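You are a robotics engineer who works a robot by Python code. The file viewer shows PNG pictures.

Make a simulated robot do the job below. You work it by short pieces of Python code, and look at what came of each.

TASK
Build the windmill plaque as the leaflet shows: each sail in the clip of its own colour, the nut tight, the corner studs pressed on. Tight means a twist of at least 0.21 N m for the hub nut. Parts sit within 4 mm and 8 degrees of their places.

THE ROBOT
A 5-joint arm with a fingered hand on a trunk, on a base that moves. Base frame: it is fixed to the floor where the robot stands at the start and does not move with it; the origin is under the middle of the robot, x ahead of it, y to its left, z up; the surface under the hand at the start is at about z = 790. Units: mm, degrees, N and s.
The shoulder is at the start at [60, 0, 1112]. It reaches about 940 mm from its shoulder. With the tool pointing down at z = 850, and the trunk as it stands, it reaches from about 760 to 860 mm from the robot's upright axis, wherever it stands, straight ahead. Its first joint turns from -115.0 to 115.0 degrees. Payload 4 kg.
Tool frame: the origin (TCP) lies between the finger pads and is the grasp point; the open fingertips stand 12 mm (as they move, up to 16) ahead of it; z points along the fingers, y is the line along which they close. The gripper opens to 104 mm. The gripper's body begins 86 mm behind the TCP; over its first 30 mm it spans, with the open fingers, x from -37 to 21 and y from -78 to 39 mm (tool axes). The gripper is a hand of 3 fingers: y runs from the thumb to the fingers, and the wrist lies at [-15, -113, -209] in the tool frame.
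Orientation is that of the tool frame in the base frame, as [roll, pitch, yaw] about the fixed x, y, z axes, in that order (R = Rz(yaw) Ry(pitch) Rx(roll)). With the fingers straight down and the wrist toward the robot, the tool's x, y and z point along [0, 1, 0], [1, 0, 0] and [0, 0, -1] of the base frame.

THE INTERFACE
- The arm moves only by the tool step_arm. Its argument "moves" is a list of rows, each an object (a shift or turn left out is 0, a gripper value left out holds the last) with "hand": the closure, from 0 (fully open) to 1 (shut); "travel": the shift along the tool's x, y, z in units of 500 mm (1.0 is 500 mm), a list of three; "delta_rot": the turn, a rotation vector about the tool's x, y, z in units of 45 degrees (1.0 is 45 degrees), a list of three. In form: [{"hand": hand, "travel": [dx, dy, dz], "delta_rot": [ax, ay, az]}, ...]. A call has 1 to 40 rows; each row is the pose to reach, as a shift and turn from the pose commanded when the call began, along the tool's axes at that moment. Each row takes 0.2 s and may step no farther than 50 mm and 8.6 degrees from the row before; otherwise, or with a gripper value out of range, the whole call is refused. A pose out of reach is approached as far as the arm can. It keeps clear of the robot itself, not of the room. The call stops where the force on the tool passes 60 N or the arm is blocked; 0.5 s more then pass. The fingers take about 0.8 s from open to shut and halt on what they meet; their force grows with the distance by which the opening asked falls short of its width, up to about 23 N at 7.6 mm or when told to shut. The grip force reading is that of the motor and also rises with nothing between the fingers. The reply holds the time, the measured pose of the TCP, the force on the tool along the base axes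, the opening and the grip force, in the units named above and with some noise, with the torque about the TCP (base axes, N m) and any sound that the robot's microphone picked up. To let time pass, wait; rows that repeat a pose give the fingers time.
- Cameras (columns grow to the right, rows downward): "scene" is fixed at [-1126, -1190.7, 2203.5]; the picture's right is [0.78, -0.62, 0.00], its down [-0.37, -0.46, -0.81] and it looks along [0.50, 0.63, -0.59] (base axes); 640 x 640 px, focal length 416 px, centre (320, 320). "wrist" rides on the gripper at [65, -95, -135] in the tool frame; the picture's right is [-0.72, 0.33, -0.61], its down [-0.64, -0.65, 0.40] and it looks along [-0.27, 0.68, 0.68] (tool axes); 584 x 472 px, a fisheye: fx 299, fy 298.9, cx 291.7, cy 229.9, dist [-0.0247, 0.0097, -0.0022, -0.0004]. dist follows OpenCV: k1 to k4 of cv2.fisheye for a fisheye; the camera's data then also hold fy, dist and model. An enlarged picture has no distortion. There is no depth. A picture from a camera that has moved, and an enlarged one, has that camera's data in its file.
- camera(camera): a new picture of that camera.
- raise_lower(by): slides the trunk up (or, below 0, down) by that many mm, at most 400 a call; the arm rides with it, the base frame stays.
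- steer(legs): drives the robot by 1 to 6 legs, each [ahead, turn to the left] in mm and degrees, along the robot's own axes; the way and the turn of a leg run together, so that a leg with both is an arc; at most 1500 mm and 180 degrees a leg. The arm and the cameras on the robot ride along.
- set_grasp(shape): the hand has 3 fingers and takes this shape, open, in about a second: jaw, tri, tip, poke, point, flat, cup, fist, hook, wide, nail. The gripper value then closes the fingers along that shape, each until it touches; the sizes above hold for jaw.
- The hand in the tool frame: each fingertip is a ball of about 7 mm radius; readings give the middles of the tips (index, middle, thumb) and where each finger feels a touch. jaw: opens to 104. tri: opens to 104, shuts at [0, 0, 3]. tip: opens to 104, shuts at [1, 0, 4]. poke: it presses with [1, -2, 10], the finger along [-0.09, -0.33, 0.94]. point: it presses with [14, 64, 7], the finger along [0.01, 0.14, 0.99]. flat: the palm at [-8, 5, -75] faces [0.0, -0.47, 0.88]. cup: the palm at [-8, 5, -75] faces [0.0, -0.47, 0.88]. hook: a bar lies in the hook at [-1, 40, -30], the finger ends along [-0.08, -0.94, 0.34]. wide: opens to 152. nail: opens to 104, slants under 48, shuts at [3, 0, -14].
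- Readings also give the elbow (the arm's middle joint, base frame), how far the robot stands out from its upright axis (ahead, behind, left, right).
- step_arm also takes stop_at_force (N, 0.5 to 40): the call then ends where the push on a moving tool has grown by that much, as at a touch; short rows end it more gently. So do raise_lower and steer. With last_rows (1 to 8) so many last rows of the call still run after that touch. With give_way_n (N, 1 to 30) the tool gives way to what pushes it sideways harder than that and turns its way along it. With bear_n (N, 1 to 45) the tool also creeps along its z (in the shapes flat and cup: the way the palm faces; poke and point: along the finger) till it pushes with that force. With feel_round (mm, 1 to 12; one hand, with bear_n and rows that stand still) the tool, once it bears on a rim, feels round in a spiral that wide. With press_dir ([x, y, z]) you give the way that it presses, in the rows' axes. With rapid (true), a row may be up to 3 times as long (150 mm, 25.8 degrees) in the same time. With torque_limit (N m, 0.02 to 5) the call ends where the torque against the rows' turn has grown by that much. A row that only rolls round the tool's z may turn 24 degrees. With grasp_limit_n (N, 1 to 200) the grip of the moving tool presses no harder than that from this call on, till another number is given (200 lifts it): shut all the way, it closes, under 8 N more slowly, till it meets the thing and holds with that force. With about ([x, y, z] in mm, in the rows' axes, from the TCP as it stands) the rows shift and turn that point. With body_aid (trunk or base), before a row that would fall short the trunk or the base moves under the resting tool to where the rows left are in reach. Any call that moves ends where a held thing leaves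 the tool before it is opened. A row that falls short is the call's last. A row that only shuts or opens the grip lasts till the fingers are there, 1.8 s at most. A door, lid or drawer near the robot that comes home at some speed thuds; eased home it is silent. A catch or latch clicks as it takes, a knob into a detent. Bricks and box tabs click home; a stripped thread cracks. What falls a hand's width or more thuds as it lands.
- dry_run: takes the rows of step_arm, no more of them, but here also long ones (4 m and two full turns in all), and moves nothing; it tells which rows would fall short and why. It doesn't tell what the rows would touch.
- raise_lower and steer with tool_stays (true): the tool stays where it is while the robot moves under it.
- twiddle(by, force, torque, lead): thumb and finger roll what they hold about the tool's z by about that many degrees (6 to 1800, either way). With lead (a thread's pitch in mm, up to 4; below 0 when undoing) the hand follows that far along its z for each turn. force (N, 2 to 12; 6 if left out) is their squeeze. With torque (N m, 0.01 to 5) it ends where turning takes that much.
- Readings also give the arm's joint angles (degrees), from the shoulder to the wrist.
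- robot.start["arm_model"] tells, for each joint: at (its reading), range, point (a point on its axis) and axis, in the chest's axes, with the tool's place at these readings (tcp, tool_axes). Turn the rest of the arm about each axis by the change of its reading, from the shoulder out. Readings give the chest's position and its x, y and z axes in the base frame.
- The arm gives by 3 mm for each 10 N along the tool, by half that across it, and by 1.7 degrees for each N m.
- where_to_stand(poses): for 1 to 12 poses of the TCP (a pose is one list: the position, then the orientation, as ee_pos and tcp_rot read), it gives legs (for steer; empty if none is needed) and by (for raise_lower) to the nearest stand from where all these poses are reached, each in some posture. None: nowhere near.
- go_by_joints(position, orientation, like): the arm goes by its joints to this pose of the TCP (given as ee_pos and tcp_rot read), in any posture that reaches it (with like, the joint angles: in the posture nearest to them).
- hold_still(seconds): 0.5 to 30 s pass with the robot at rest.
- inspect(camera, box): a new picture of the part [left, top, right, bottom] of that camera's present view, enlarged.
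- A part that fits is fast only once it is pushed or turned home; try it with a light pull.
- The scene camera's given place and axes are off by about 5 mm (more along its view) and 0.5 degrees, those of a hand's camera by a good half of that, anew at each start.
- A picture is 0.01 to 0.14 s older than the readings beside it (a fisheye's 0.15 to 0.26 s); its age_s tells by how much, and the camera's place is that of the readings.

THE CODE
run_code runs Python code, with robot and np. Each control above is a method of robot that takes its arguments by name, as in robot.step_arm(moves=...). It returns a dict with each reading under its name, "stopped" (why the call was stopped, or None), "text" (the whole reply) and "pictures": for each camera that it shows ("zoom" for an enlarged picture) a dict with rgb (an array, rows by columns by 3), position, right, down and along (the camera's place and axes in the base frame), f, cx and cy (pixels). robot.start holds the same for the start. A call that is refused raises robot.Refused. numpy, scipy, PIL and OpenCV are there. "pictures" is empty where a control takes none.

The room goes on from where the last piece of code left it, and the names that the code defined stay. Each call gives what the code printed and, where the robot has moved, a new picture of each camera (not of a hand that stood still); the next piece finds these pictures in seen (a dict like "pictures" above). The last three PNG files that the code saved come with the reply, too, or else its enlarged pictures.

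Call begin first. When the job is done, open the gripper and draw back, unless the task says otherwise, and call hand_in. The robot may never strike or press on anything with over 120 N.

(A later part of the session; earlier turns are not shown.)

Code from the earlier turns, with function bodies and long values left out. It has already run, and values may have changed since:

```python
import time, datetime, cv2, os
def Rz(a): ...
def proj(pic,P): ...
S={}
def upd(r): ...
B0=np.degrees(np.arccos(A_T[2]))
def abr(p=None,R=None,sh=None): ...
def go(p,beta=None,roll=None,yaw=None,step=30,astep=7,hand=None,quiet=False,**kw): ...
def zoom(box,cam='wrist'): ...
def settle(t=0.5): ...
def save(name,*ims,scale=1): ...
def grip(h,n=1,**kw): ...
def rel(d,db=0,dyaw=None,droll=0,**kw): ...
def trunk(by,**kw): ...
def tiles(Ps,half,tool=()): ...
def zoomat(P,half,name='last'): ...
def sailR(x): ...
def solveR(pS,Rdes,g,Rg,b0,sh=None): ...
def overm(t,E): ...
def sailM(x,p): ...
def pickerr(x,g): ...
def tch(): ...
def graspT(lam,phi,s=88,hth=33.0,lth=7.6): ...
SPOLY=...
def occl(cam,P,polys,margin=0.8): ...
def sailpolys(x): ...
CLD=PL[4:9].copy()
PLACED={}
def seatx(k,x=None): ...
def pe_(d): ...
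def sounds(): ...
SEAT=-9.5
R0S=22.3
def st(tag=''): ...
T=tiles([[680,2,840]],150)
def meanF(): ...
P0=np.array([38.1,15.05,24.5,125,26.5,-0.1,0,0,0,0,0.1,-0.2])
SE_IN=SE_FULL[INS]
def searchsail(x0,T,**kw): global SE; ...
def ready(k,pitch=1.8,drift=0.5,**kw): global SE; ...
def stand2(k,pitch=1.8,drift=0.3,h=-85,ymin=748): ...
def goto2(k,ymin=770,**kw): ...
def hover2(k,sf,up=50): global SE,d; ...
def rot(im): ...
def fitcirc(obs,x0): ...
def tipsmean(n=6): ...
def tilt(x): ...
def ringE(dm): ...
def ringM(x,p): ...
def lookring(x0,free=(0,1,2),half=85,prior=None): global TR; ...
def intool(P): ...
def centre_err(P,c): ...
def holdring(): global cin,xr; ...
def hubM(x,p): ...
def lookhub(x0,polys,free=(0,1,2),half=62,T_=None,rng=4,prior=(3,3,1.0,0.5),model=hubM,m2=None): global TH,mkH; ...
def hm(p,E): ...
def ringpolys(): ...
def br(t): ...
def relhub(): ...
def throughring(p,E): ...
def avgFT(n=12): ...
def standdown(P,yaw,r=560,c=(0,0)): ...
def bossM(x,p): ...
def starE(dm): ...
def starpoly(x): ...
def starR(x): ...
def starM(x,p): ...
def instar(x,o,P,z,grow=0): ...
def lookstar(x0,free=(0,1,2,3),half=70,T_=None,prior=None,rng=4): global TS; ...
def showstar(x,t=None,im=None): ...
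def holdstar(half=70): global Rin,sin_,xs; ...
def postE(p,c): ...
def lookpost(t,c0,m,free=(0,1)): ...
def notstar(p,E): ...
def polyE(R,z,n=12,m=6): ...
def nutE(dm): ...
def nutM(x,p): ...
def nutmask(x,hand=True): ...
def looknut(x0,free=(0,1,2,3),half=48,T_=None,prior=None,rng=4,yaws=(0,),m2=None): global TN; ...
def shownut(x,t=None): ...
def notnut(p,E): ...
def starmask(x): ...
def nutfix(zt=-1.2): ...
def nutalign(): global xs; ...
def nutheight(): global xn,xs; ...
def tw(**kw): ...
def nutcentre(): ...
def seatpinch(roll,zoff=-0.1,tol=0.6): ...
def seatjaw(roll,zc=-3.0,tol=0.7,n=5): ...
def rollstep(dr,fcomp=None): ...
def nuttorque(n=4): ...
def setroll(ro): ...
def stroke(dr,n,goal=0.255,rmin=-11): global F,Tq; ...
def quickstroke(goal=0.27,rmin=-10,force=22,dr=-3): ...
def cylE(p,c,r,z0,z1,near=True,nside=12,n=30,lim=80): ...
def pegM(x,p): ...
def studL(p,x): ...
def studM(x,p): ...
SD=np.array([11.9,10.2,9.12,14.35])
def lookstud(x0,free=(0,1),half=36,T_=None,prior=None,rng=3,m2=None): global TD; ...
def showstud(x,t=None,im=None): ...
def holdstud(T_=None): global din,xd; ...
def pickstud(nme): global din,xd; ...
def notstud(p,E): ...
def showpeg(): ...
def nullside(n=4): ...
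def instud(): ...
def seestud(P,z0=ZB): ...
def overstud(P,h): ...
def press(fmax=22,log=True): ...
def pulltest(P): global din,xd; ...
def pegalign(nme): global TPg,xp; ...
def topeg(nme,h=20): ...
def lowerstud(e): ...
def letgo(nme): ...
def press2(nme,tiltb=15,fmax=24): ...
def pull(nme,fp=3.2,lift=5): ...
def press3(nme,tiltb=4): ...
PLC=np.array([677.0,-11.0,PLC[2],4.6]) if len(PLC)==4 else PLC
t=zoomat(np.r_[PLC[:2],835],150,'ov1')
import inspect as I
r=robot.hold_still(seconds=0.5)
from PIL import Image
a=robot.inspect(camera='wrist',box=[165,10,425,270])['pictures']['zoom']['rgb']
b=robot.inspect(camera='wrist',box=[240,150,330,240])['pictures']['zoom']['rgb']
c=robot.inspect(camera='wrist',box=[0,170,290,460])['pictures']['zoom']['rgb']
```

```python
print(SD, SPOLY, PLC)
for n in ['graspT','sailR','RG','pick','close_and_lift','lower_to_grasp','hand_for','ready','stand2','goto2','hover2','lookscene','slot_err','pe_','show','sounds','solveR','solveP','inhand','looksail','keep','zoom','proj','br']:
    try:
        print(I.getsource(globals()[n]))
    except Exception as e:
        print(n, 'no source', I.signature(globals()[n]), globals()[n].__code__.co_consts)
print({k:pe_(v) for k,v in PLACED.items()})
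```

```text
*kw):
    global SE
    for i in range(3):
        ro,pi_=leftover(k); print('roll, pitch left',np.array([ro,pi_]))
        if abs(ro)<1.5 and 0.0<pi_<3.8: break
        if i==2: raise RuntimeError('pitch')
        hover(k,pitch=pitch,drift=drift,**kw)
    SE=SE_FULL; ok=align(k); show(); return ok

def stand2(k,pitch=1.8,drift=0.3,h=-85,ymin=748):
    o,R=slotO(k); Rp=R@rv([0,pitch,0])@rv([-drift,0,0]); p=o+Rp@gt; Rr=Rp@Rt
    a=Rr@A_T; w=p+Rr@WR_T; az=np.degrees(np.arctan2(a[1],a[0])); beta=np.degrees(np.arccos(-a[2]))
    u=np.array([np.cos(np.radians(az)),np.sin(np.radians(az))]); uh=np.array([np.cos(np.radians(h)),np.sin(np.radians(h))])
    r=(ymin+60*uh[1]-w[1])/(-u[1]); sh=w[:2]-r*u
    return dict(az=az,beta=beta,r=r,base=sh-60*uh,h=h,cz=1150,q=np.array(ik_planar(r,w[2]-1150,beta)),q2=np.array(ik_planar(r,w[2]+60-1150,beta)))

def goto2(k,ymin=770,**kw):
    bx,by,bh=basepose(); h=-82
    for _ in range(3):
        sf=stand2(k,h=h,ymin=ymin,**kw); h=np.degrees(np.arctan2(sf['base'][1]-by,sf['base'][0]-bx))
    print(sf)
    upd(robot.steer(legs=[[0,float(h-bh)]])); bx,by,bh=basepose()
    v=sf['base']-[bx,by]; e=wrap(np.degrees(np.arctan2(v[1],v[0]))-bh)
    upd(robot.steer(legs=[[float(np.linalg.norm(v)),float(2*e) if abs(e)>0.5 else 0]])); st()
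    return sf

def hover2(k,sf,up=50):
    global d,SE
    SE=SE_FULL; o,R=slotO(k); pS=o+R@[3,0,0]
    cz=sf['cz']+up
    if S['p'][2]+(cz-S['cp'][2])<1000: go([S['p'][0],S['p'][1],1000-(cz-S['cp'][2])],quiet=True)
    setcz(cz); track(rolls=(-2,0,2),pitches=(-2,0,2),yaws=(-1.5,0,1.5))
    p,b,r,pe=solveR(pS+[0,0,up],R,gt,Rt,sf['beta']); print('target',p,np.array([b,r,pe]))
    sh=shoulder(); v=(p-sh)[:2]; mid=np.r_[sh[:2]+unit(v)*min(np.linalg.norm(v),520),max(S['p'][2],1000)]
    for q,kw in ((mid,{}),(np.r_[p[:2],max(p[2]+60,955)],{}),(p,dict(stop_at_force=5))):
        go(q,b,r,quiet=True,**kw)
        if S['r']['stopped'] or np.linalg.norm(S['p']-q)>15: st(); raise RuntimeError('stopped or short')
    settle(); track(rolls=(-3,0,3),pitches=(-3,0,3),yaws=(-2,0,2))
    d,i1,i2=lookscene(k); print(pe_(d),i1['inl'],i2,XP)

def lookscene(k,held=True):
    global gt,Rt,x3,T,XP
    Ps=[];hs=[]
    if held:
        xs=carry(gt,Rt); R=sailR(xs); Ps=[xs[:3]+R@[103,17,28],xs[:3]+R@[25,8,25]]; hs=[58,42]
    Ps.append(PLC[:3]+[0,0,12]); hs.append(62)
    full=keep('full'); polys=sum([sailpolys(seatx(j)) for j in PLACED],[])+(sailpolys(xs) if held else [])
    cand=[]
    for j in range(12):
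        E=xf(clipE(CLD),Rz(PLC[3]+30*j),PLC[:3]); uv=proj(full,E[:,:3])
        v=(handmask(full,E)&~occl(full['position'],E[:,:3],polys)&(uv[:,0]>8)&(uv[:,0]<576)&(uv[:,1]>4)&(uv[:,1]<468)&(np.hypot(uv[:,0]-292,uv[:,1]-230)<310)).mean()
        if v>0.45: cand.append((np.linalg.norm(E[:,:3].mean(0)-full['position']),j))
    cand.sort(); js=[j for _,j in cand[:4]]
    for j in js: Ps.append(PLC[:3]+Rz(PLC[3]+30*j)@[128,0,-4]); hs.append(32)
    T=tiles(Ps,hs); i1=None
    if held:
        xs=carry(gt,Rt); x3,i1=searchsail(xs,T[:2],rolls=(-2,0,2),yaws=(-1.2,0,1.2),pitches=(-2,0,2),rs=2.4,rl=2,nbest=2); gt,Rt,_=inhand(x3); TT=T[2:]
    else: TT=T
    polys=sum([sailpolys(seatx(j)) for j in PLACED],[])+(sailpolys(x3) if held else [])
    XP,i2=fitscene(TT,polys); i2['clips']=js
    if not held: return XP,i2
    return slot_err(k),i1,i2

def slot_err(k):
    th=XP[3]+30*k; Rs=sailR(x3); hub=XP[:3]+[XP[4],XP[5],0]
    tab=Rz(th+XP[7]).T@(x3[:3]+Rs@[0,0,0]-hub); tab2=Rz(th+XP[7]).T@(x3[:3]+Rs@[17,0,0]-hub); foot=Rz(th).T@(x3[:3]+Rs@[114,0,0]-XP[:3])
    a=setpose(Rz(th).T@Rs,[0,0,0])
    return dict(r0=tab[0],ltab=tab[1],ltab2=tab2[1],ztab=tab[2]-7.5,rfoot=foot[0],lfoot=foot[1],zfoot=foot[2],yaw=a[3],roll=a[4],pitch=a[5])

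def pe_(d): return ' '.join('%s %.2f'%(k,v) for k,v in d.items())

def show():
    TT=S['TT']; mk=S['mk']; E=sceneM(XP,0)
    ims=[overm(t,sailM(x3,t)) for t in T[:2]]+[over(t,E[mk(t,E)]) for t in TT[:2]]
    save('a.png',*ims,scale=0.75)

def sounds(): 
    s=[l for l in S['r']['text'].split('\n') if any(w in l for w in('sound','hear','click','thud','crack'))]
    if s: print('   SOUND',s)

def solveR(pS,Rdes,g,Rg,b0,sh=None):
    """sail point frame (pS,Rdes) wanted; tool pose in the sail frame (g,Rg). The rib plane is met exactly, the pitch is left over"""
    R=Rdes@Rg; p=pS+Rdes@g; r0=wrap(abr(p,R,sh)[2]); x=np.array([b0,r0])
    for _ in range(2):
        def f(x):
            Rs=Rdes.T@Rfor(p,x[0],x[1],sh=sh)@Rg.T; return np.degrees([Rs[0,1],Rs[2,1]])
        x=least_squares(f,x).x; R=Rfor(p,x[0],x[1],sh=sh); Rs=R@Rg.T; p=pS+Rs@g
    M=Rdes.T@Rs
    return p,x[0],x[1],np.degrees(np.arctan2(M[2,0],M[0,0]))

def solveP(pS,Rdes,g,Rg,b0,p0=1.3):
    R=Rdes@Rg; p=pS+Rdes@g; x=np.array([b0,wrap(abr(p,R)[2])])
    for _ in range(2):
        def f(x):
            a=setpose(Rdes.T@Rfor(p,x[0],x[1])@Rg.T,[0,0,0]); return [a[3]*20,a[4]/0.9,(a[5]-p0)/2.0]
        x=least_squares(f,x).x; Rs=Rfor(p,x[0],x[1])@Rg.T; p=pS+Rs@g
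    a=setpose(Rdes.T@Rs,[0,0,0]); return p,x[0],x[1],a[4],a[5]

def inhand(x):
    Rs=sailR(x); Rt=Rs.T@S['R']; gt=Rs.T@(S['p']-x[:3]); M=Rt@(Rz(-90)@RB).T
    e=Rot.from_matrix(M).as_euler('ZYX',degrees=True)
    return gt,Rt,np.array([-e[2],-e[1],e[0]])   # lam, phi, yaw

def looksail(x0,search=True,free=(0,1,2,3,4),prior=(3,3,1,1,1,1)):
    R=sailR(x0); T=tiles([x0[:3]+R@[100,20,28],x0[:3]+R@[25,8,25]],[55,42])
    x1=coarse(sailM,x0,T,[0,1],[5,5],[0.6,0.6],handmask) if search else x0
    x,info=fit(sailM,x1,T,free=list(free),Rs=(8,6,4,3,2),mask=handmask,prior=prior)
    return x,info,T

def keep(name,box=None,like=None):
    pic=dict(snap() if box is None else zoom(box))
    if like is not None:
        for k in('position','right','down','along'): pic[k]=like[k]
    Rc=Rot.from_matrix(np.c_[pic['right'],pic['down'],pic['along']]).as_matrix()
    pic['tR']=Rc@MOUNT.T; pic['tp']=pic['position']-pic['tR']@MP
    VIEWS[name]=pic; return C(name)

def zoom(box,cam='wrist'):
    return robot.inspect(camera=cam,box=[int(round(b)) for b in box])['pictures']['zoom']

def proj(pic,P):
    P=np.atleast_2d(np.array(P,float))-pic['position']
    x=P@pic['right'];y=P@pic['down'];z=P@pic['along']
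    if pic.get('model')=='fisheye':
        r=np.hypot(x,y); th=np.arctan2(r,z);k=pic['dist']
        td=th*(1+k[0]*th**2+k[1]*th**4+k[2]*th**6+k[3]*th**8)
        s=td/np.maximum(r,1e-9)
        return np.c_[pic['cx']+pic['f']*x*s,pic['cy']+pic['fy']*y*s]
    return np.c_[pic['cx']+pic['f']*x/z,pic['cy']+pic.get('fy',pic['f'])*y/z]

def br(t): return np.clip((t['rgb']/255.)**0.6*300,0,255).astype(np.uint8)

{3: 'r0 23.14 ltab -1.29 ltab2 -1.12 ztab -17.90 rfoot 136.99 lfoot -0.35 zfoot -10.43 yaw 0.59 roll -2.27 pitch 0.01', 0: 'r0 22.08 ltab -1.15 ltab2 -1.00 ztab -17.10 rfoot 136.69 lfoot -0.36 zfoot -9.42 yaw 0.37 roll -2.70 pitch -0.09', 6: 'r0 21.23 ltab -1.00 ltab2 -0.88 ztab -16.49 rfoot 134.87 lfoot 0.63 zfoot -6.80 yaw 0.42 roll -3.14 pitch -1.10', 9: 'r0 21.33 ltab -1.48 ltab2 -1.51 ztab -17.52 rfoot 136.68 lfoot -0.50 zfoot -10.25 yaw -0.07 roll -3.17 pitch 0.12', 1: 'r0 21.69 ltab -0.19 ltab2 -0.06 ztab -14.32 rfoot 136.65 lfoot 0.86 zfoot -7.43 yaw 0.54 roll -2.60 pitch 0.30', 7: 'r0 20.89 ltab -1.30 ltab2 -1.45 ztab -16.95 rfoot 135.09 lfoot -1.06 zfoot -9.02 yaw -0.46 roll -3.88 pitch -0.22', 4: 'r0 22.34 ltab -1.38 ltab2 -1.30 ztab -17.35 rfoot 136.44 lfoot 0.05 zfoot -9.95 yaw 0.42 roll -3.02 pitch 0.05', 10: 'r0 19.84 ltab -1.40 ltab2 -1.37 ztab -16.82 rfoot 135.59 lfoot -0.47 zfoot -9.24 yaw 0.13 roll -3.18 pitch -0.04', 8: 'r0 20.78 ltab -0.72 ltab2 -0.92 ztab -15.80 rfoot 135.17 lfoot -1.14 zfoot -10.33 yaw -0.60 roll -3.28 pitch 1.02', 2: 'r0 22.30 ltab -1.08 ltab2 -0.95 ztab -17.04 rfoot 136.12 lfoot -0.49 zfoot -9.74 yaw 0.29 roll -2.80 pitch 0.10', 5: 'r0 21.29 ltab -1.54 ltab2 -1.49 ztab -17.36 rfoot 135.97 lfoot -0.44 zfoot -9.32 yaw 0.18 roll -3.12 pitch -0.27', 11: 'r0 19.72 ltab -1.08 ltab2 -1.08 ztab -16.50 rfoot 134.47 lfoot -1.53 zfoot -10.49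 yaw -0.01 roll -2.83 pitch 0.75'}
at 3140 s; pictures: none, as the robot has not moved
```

```python
upd(robot.set_grasp(shape='jaw')); grip(0.87,3)
K=3; xs=seatx(K); xs[4]=-2.8; SE=SE_IN
o=xs[:3]; R=Rz(xs[3]); phi=0
for _ in range(3):
    g,Rg=graspT(29,phi,103,33.0); p,b,r,pe=solveR(o+[0,0,50],R,g,Rg,10); phi+=pe
print(p,b,r,phi,S['p'],abr())
go([p[0],p[1],1000],b,r,quiet=True); st()
```

```text
[667.97 113.82 903.52] 29.4692320815635 -11.196600520585292 5.481603263861607 [ 748.   -93.6 1012.2] (np.float64(-4.994191558340001), np.float64(24.798019401557863), np.float64(-0.18683096370732516), np.float64(-0.08751023706957856))
 t 3145.7 p [666.2 112.5 995.9] abr [ 14.32  29.75 -10.93  -0.  ] F [ 0.  -0.3 -1.2] T [-0.03  0.03  0.01] w 12.8 gf 0.0 q [-15.   41.2 102.    7.1  11. ] base [ 47.9 -51.6  -0.7] cz 1247.4
at 3146 s; pictures: scene, wrist
```

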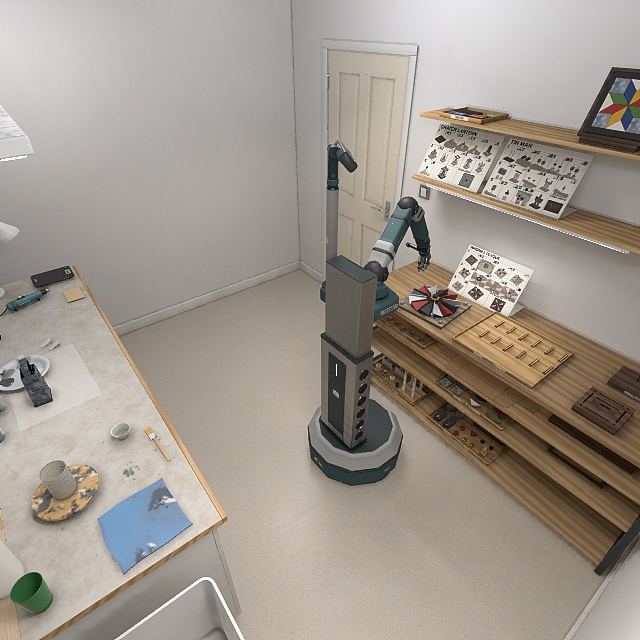

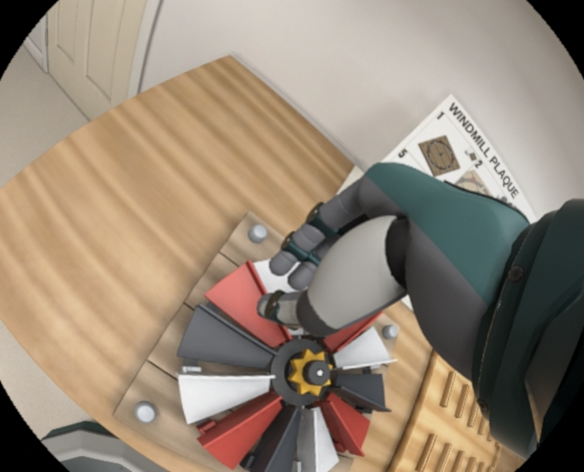

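```python
trunk(-(S['p'][2]-900),stop_at_force=3); settle()
def looks(k):
    global T,SE
    SE=SE_IN; xs=seatx(k); xs[4]=-2.8; R_=sailR(xs)
    T=tiles([xs[:3]+R_@[103,17,28],xs[:3]+R_@[40,8,30]],[55,42])
    x,i=searchsail(xs,T,rolls=(-2,0,2),yaws=(-1.2,0,1.2),pitches=(0,),rs=4,rl=4,nbest=2)
    return x,i
xk,i_=looks(K); print(xk,seatx(K),i_); st()
save('a.png',*[overm(t,sailM(xk,t)) for t in T])
```

```text
[674.75  10.73 817.16  94.73  -2.78   0.14] [675.21  11.23 818.9   94.6    0.     0.  ] {'n': 540, 'inl': 0.33, 'med': 0.3, 'sc': 1486}
 t 3152.7 p [666.2  113.04 898.69] abr [ 14.23  29.69 -10.94   0.06] F [-0.6  0.4  0.5] T [ 0.02  0.03 -0.01] w 12.8 gf 0.1 q [-15.1  41.4 102.1   6.9  11.1] base [ 47.9 -51.6  -0.7] cz 1151.9
at 3153 s; pictures: scene, wrist, a.png
```

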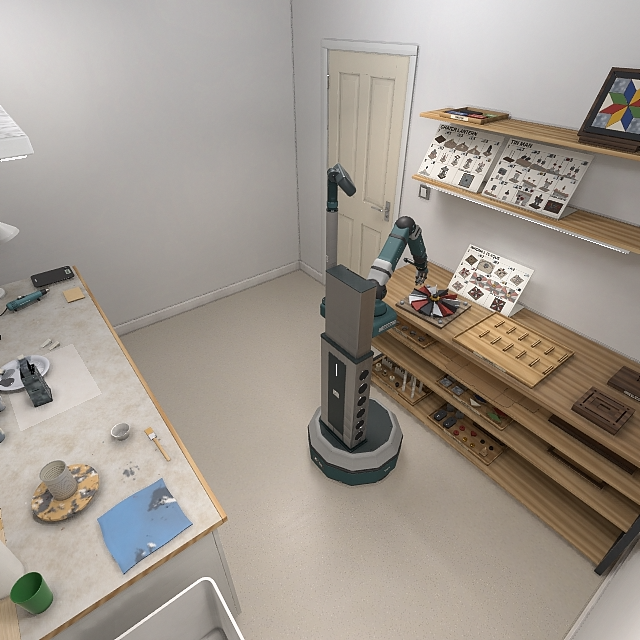

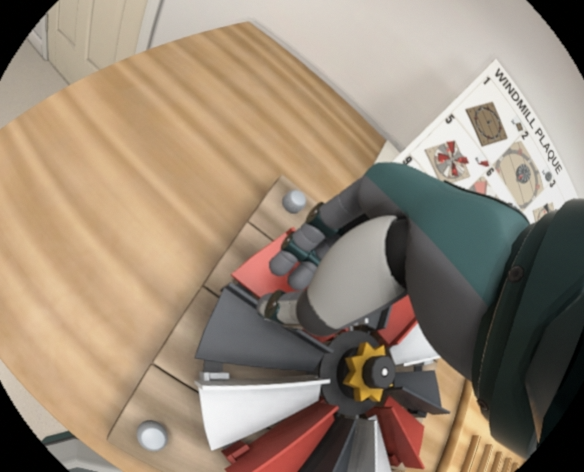

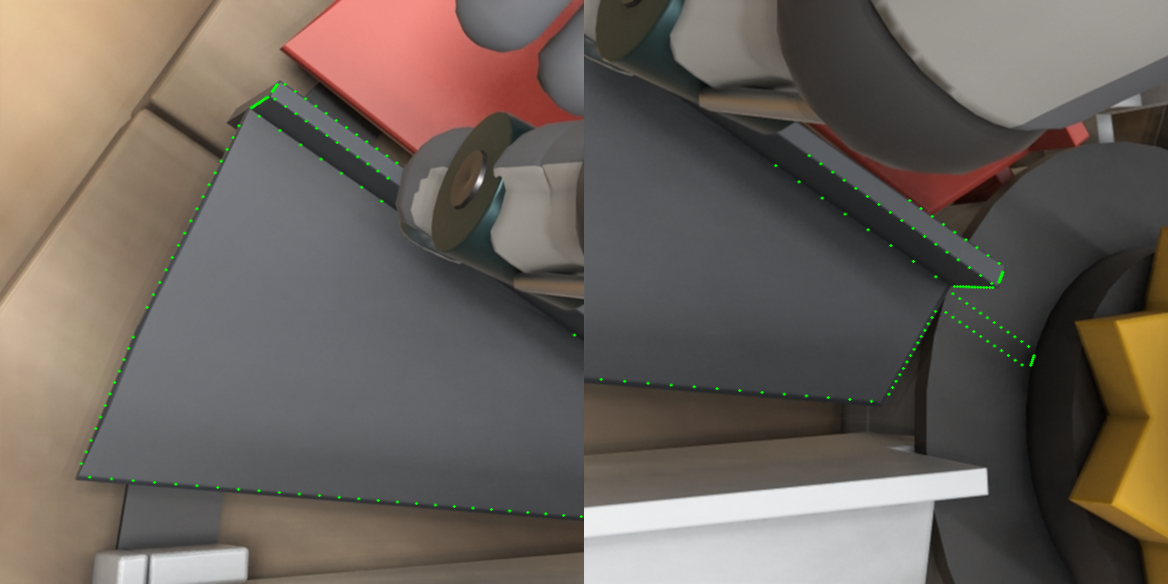

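```python
o,R,e=pickerr(xk,g); print(e)
trunk(e[2]+25,stop_at_force=2.5); settle()
for i in range(4):
    xk,i_=looks(K); o,R,e=pickerr(xk,g); print(e,i_)
    if abs(e[1])<0.8 and abs(e[0])<2.5: break
    rel(R@[e[0],e[1],0]); settle()
trunk(e[2],stop_at_force=2.5); settle()
xk,i_=looks(K); o,R,e=pickerr(xk,g); print(xk,e,i_); tch()
save('a.png',*[overm(t,sailM(xk,t)) for t in T])
```

```text
[  0.24   0.18 -46.95]
[  0.34   0.67 -24.73] {'n': 536, 'inl': 0.29, 'med': 0.27, 'sc': 1302}
[675.3   11.68 817.99  94.55  -2.68   0.51] [ 0.3   0.24 -0.55] {'n': 534, 'inl': 0.28, 'med': 0.23, 'sc': 1304}
  tips [[5.6, 14.1, 3.8], [-10.8, 13.5, 3.9], [-0.7, -15.3, 2.4]] touch None w 12.8 gf 0.1 F ['mean force: [0.13, 0.07, 0.14]']
at 3158 s; pictures: scene, wrist, a.png
```

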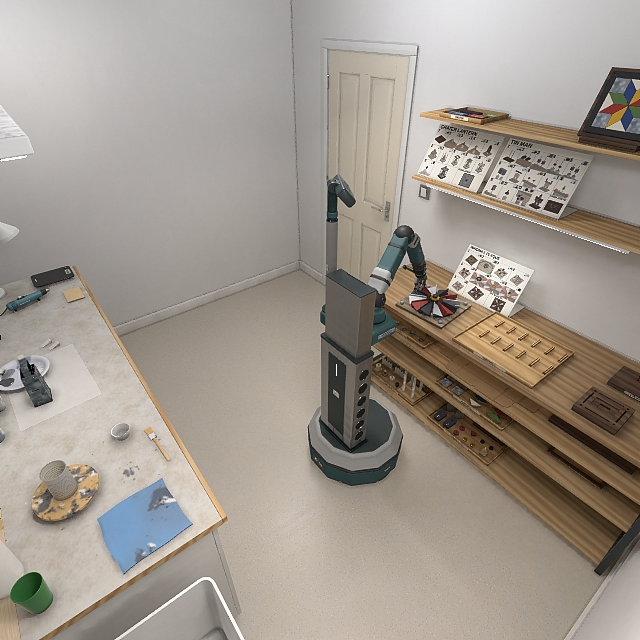

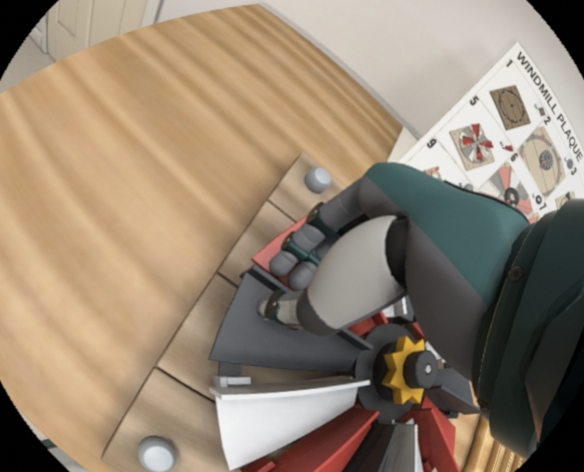

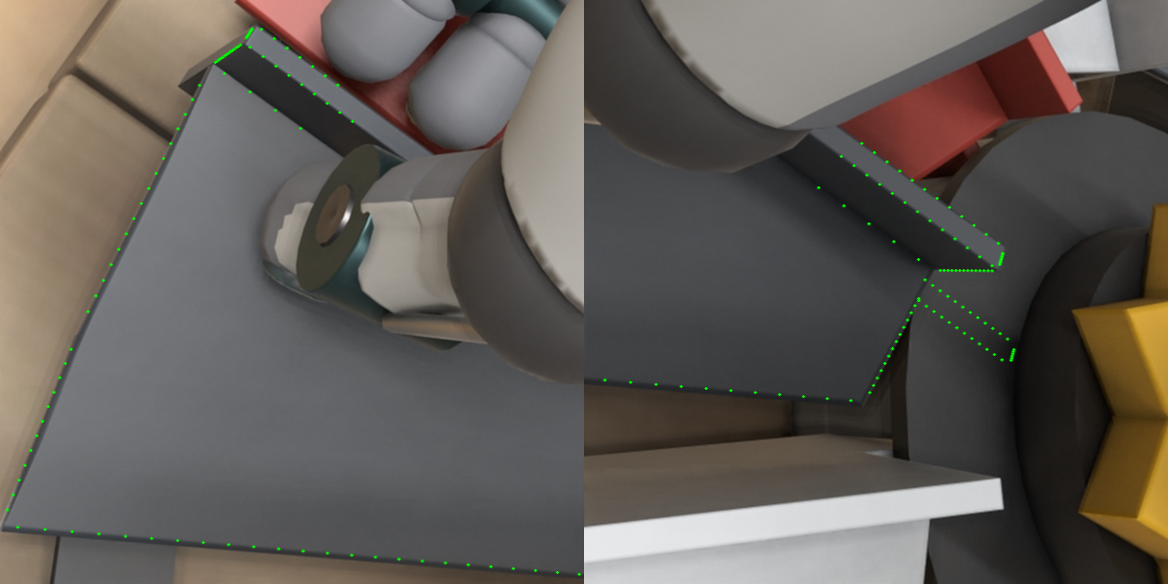

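```python
grip(1.0,1,grasp_limit_n=7.5); grip(1.0,3); nullside(4); tch()
box=[215,235,305,325]
def pullsail(fp=2.5,lift=4):
    a=zoom(box)['rgb']; fs=[]; n=0; z0=S['cp'][2]
    for i in range(lift):
        trunk(1.0); n+=1; settle(1.0); f=meanF(); fs.append((round(S['cp'][2]-z0,1),f[2]))
        if f[2]<-fp: break
    b=zoom(box)['rgb']; print('pull',fs,S['r'].get('touch'))
    trunk(z0-S['cp'][2],stop_at_force=4); settle(1.0); print(meanF())
    return a,b
a,b=pullsail(); save('a.png',br({'rgb':a}),br({'rgb':b}))
```

```text
side force [ 0.38 -0.42  0.47] [667.4 114.  854.6]
  tips [[5.5, 4.0, 3.9], [-10.9, 6.1, 2.7], [0.0, -9.0, 3.1]] touch [[6.3, 0.1, 4.8], [-10.5, 0.1, 4.5], [-0.2, -4.0, 3.3]] w 0.0 gf 7.3 F ['mean force: [0.38, -0.42, 0.47]']
pull [(np.float64(0.1), np.float64(0.36)), (np.float64(0.0), np.float64(-0.49)), (np.float64(0.0), np.float64(-0.51)), (np.float64(0.0), np.float64(-0.23))] [[6.9, 0.4, 5.3], [-11.8, 0.2, 4.6], [0.5, -3.9, 3.0]]
[ 0.21  0.09 -0.57]
at 3170 s; pictures: scene, wrist, a.png
```

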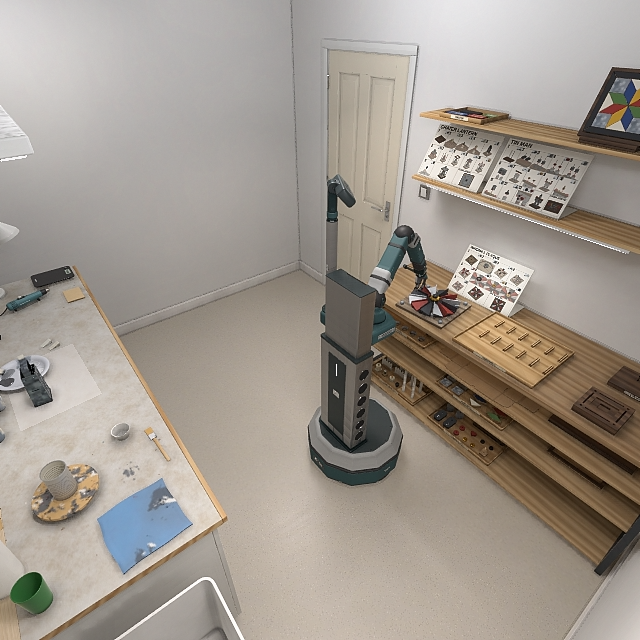

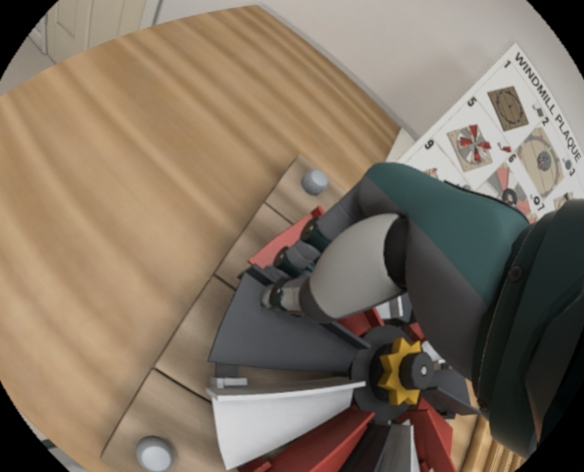

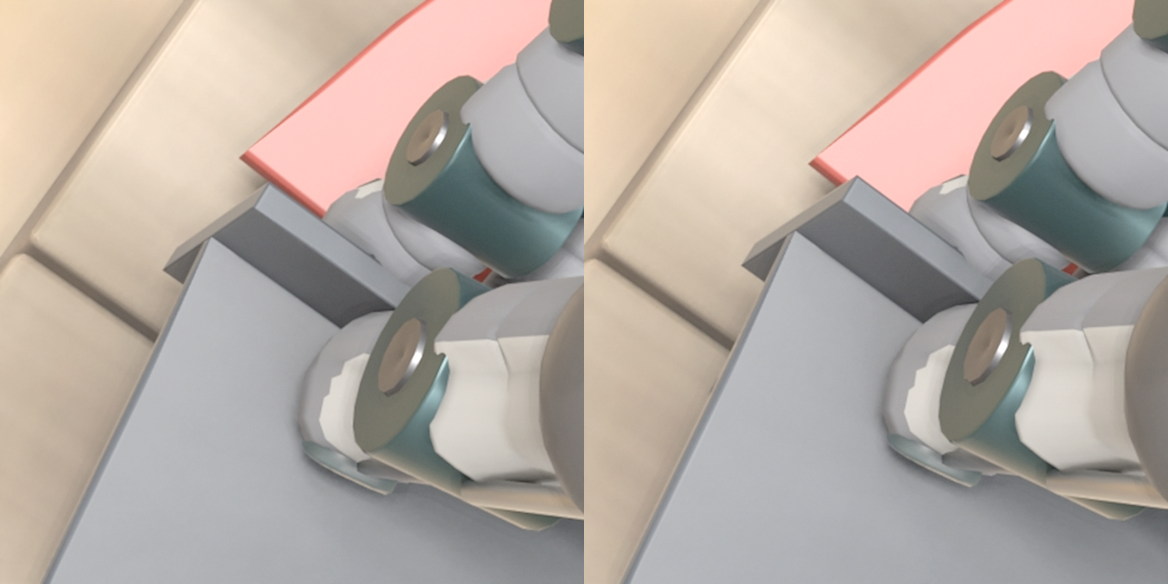

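```python
st(); print(S['r']['text'])
def pullsail(fp=2.5,lift=4):
    settle(); a=zoom(box)['rgb']; z0=S['p'][2]; c0=S['cp'][2]
    for i in range(lift):
        trunk(1.5); settle(1.0); f=meanF(); print('  tcp %.1f chest %.1f'%(S['p'][2]-z0,S['cp'][2]-c0),f)
        if f[2]<-fp or S['p'][2]-z0>4: break
    b=zoom(box)['rgb']; print('pull',S['r'].get('touch'))
    trunk(z0-S['p'][2],stop_at_force=4); settle(1.0); print(meanF(),S['p'][2]-z0)
    return a,b
a,b=pullsail(); save('a.png',br({'rgb':a}),br({'rgb':b}))
```

```text
t 3169.6 p [667.6 112.4 857.3] abr [ 14.13  29.75 -10.77   0.09] F [ 0.2 -0.8  0.2] T [-0.01 -0.05 -0.04] w 0.0 gf 7.7 q [-15.   41.1 101.8   7.3  11.1] base [ 47.9 -51.6  -0.7] cz 1107.7  
time_s: 3169.6
ee_pos: [667.6, 112.4, 857.3]
tcp_rot: [-172.3, -5.4, 94.8]
contact_force: [0.2, -0.8, 0.2]
mean force: [0.21, 0.09, -0.57]
ft_torque: [-0.01, -0.05, -0.04]
width: 0.0
gripper_force: 7.7
shape: jaw
fingertips: [[6.8, 5.8, 4.7], [-10.9, 6.1, 2.7], [0.5, -7.6, 4.1]]
touch: [[7.2, -0.8, 5.3], [-11.9, 0.0, 3.4], [-0.1, -4.0, 2.9]]
joint angles: [-15.0, 41.1, 0.0, 101.8, 0.0, 7.3, 11.1]
elbow: [350.1, 9.9, 1338.6]
trunk travel left (down, up): [-623.0, 367.0]
robot x, y, heading: [47.9, -51.6, -0.7]
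stands out: [675.0, 286.0, 326.0, 326.0]
chest position: [46.5, -50.6, 1107.7]
chest axes: [[0.9999, -0.0126, -0.0001], [0.0126, 0.9999, -0.0001], [0.0001, 0.0001, 1.0]]
  tcp 1.3 chest 3.5 [ 0.51 -1.94 -1.66]
  tcp 2.6 chest 3.5 [ 1.05 -2.47 -3.01]
pull [[5.3, -0.6, 4.3], [-11.6, 0.2, 3.1], [-0.7, -3.6, 2.9]]
[ 1.24 -1.16  0.8 ] 0.40000000000009095
at 3175 s; pictures: scene, wrist, a.png
```

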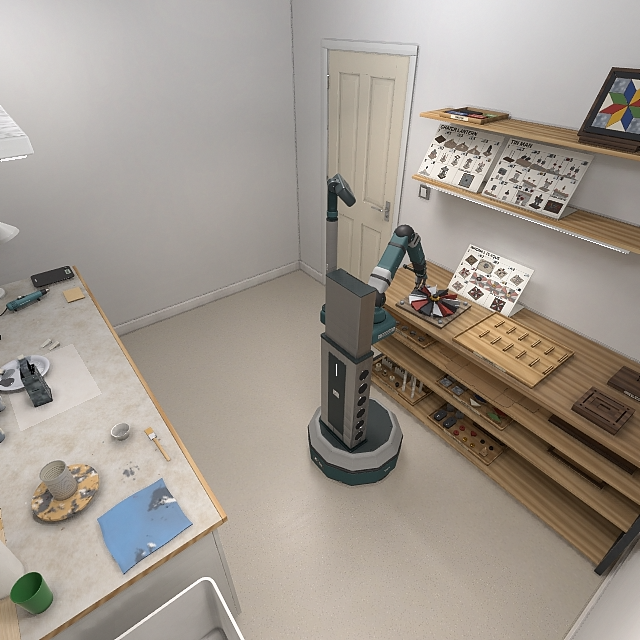

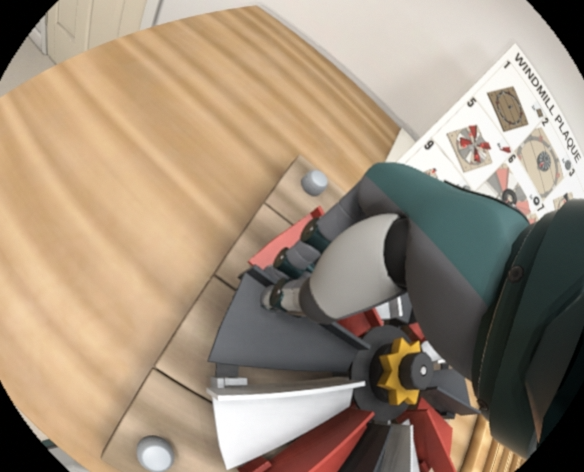

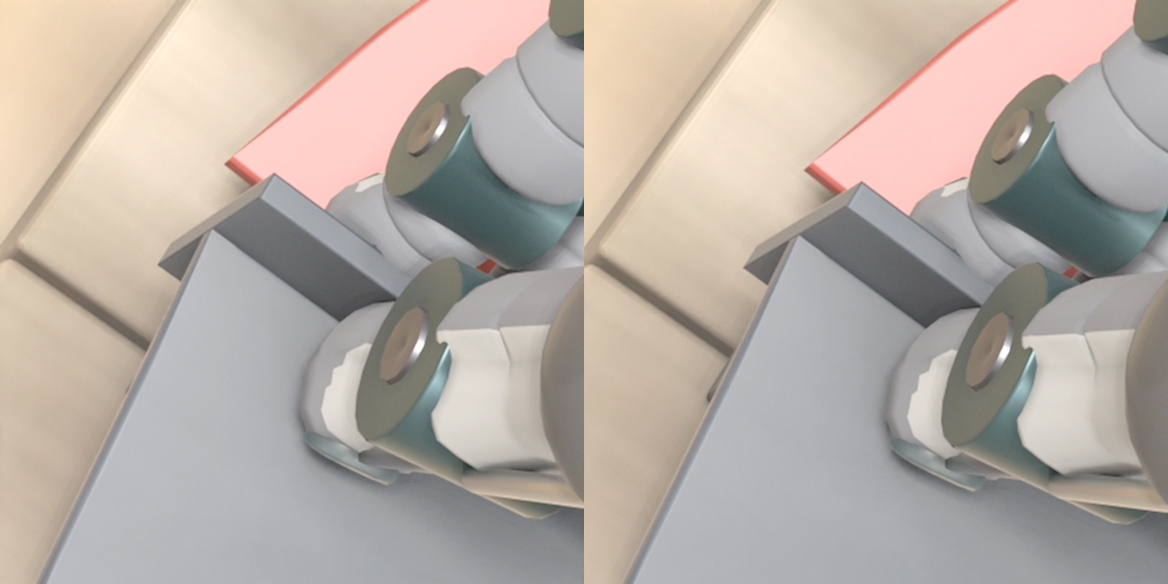

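```python
trunk(-3.0,stop_at_force=4); settle(1.0); print(S['p'],meanF())
grip(1.0,3,grasp_limit_n=18); nullside(3); tch(); zq=S['p'][2]
for i in range(12):
    trunk(-1.2); sounds(); settle(); sounds(); f=meanF(); print('  tcp %.1f'%(S['p'][2]),f,S['r']['fingertips'])
    if f[2]>15 or np.hypot(*f[:2])>4+0.2*f[2]: break
settle(1.5); sounds(); print(meanF()); c=zoom(box)['rgb']
trunk(1.2*(i+1)-0.5); settle(1.0); print(S['p'],meanF()); d_=zoom(box)['rgb']
save('a.png',br({'rgb':c}),br({'rgb':d_}))
```

```text
[666.3 112.8 855.9] [ 0.91 -0.59  0.41]
  side force [ 0.33 -0.06 -0.32] [666.5 113.2 855.6]
  tips [[1.3, 4.7, 5.0], [-10.1, 6.3, 2.1], [-1.4, -7.4, 3.4]] touch [[0.8, 2.5, 3.9], [-9.1, 1.4, 3.1], [-1.4, -2.1, 3.1]] w 0.0 gf 18.1 F ['mean force: [0.33, -0.06, -0.32]']
  tcp 854.1 [-0.07  0.13  1.34] [[1.9, 5.2, 4.2], [-9.9, 6.0, 3.5], [-1.4, -7.4, 3.4]]
  tcp 854.1 [0.18 0.31 2.98] [[1.9, 5.2, 4.2], [-9.9, 6.0, 3.5], [-1.4, -7.4, 3.4]]
  tcp 853.8 [-0.36  1.02  4.69] [[1.9, 5.2, 4.2], [-10.2, 5.8, 1.9], [-1.4, -7.4, 3.4]]
  tcp 852.6 [-0.35  0.35  7.  ] [[5.7, 5.0, 4.0], [-9.9, 4.4, 1.5], [-1.4, -7.4, 3.4]]
  tcp 852.6 [-0.28 -0.32  8.84] [[4.1, 4.7, 5.1], [-10.9, 5.6, 2.2], [-1.4, -7.4, 3.4]]
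  tcp 852.5 [-0.73  0.13 13.06] [[4.1, 4.7, 5.1], [-10.7, 5.6, 1.1], [-1.4, -7.4, 3.4]]
  tcp 852.5 [-1.46  0.36 15.45] [[4.1, 4.7, 5.1], [-10.7, 5.6, 1.1], [-1.4, -7.4, 3.4]]
[-1.66  0.32 14.88]
[667.1 112.8 853.5] [ 1.54 -0.7  -0.43]
at 3189 s; pictures: scene, wrist, a.png
```

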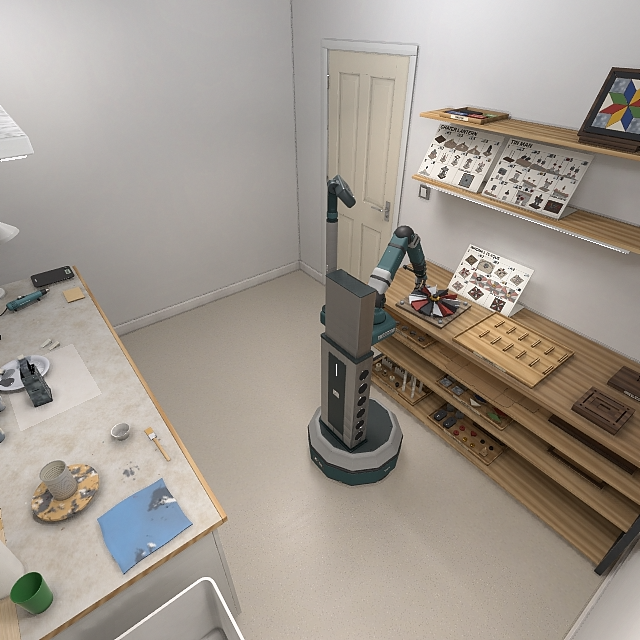

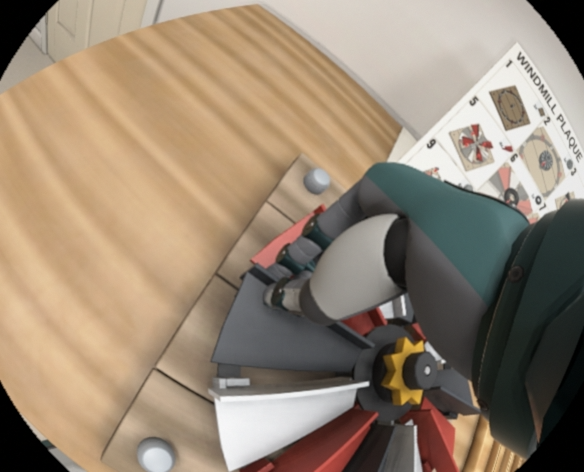

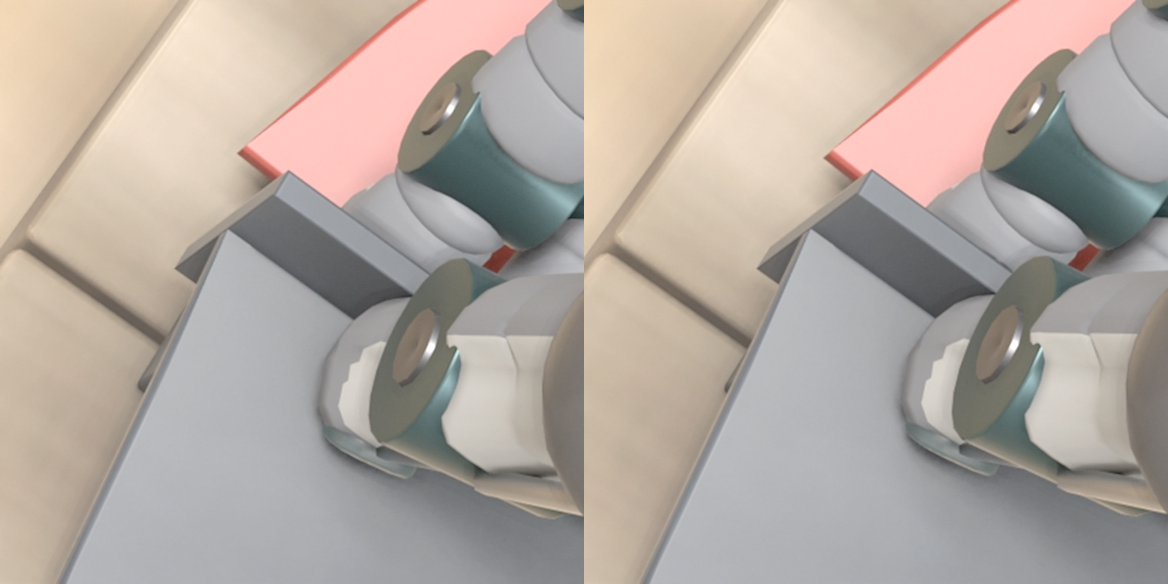

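```python
nullside(3); a,b=pullsail(fp=2.0,lift=3); save('a.png',br({'rgb':a}),br({'rgb':b}))
```

```text
side force [ 0.01 -0.57 -0.05] [667.6 112.8 854.9]
  tcp 2.1 chest 4.1 [-0.5  -0.47 -0.07]
  tcp 3.1 chest 4.1 [-0.13 -1.12 -0.83]
  tcp 4.7 chest 4.1 [-0.25 -0.99 -1.05]
pull [[5.1, 1.3, 5.4], [-11.3, 1.5, 3.1], [-0.9, -1.5, 2.9]]
[-0.27  0.85  0.44] 0.5
at 3200 s; pictures: scene, wrist, a.png
```

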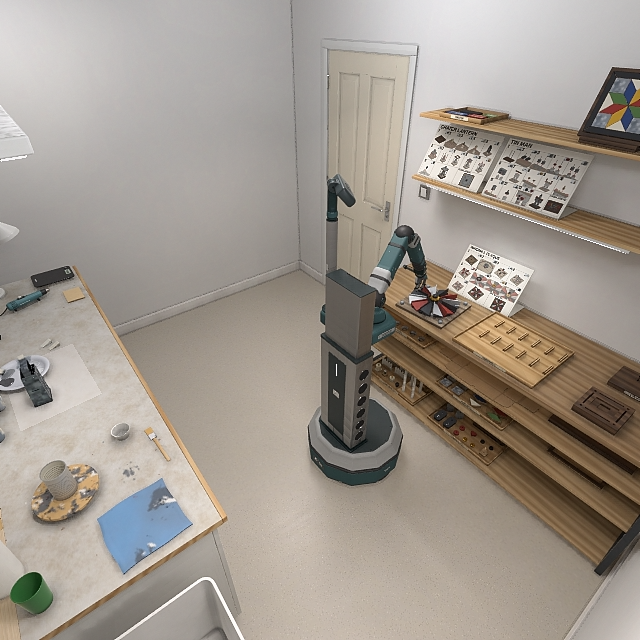

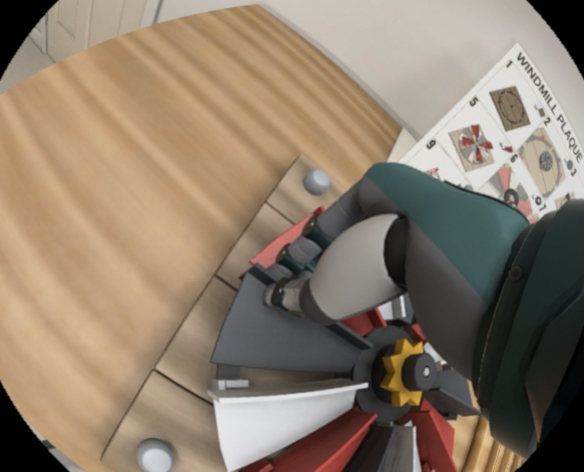

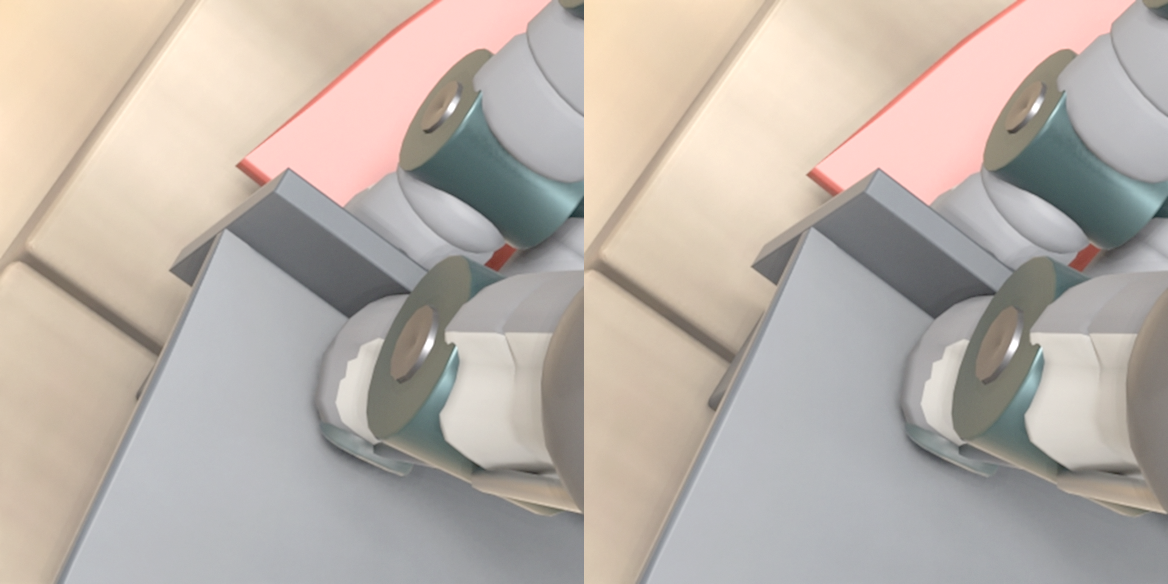

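```python
for i in range(5):
    trunk(-1.2); settle(); f=meanF(); print(S['p'],f)
    if f[2]>2.5: break
grip(1.0,2,grasp_limit_n=7.5); grip(0.87,3); settle(); tch(); trunk(45,stop_at_force=4); settle()
xk,i_=looks(K); print(xk,seatx(K),i_); st()
save('a.png',*[overm(t,sailM(xk,t)) for t in T])
```

```text
[668.2 113.7 852.6] [-0.53  0.12  1.83]
[668.3 113.6 852.5] [-0.95  0.97  4.66]
  tips [[5.9, 13.5, 4.1], [-10.8, 14.5, 4.5], [0.7, -13.5, 3.2]] touch None w 14.0 gf 0.1 F ['mean force: [0.63, -0.45, 0.07]']
[675.75  10.62 817.83  95.    -2.72  -0.29] [675.21  11.23 818.9   94.6    0.     0.  ] {'n': 538, 'inl': 0.34, 'med': 0.31, 'sc': 1573}
 t 3208.5 p [670.32 113.13 898.07] abr [ 14.3   29.65 -10.99  -0.  ] F [-0.1 -0.4  0.3] T [ 0.    0.02 -0.04] w 14.0 gf 0.0 q [-15.   41.5 101.3   7.5  11. ] base [ 47.9 -51.6  -0.7] cz 1149.4
at 3208 s; pictures: scene, wrist, a.png
```

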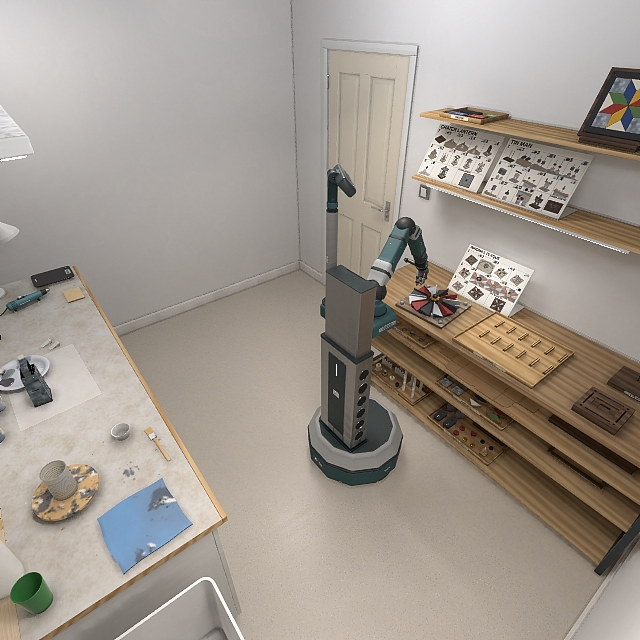

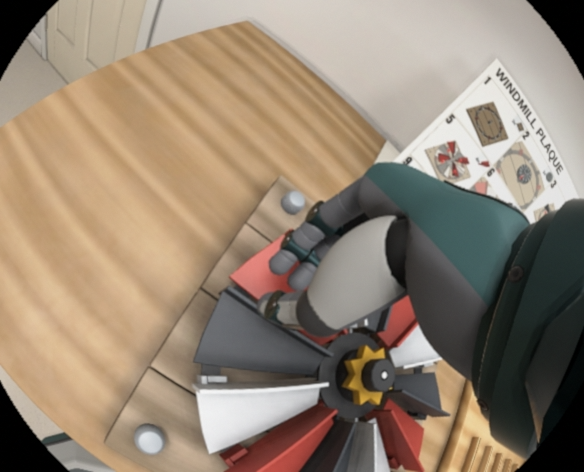

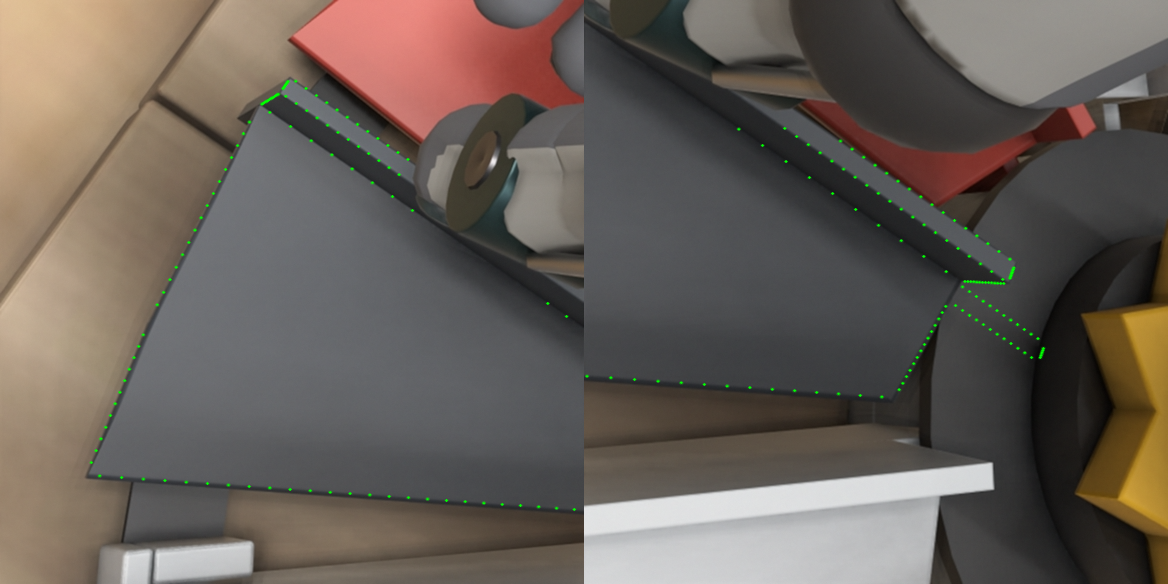

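```python
def ovall(t,dx=np.zeros(3)):
    polys=[]
    xs=[]
    for k in range(12):
        x=seatx(k); x[4]=-2.8; x[:3]+=dx; xs.append(x)
    im=br(t).copy()
    for k,x in enumerate(xs):
        E=sailM(x,t)[:,:3]; pl=sum([sailpolys(y) for j,y in enumerate(xs) if j!=k],[])
        ok=~occl(t['position'],E,pl)&(np.linalg.norm(E[:,:2]-PLC[:2],axis=1)>44)
        for u in proj(t,E[ok])[::2]:
            if 0<=u[0]<im.shape[1] and 0<=u[1]<im.shape[0]: cv2.circle(im,(int(round(u[0])),int(round(u[1]))),1,(0,255,0),-1)
    return im
trunk(50); go([790,-20,965],30,0,quiet=True); settle(); st()
P=[PLC[:3]+Rz(PLC[3]+a)@[95,0,20] for a in (105,180,255,20)]
T=tiles(P,[75,75,75,60])
save('a.png',ovall(T[0]),ovall(T[1])); save('b.png',ovall(T[2]),ovall(T[3]))
```

```text
t 3211.9 p [788.4 -19.3 965.1] abr [ 1.48 29.8  -0.07 -0.04] F [-1.2  0.1 -0.3] T [0. 0. 0.] w 14.0 gf 0.0 q [-2.2 52.8 75.  22.4  0.1] base [ 47.9 -51.6  -0.7] cz 1199.3
at 3212 s; pictures: scene, wrist, a.png, b.png
```

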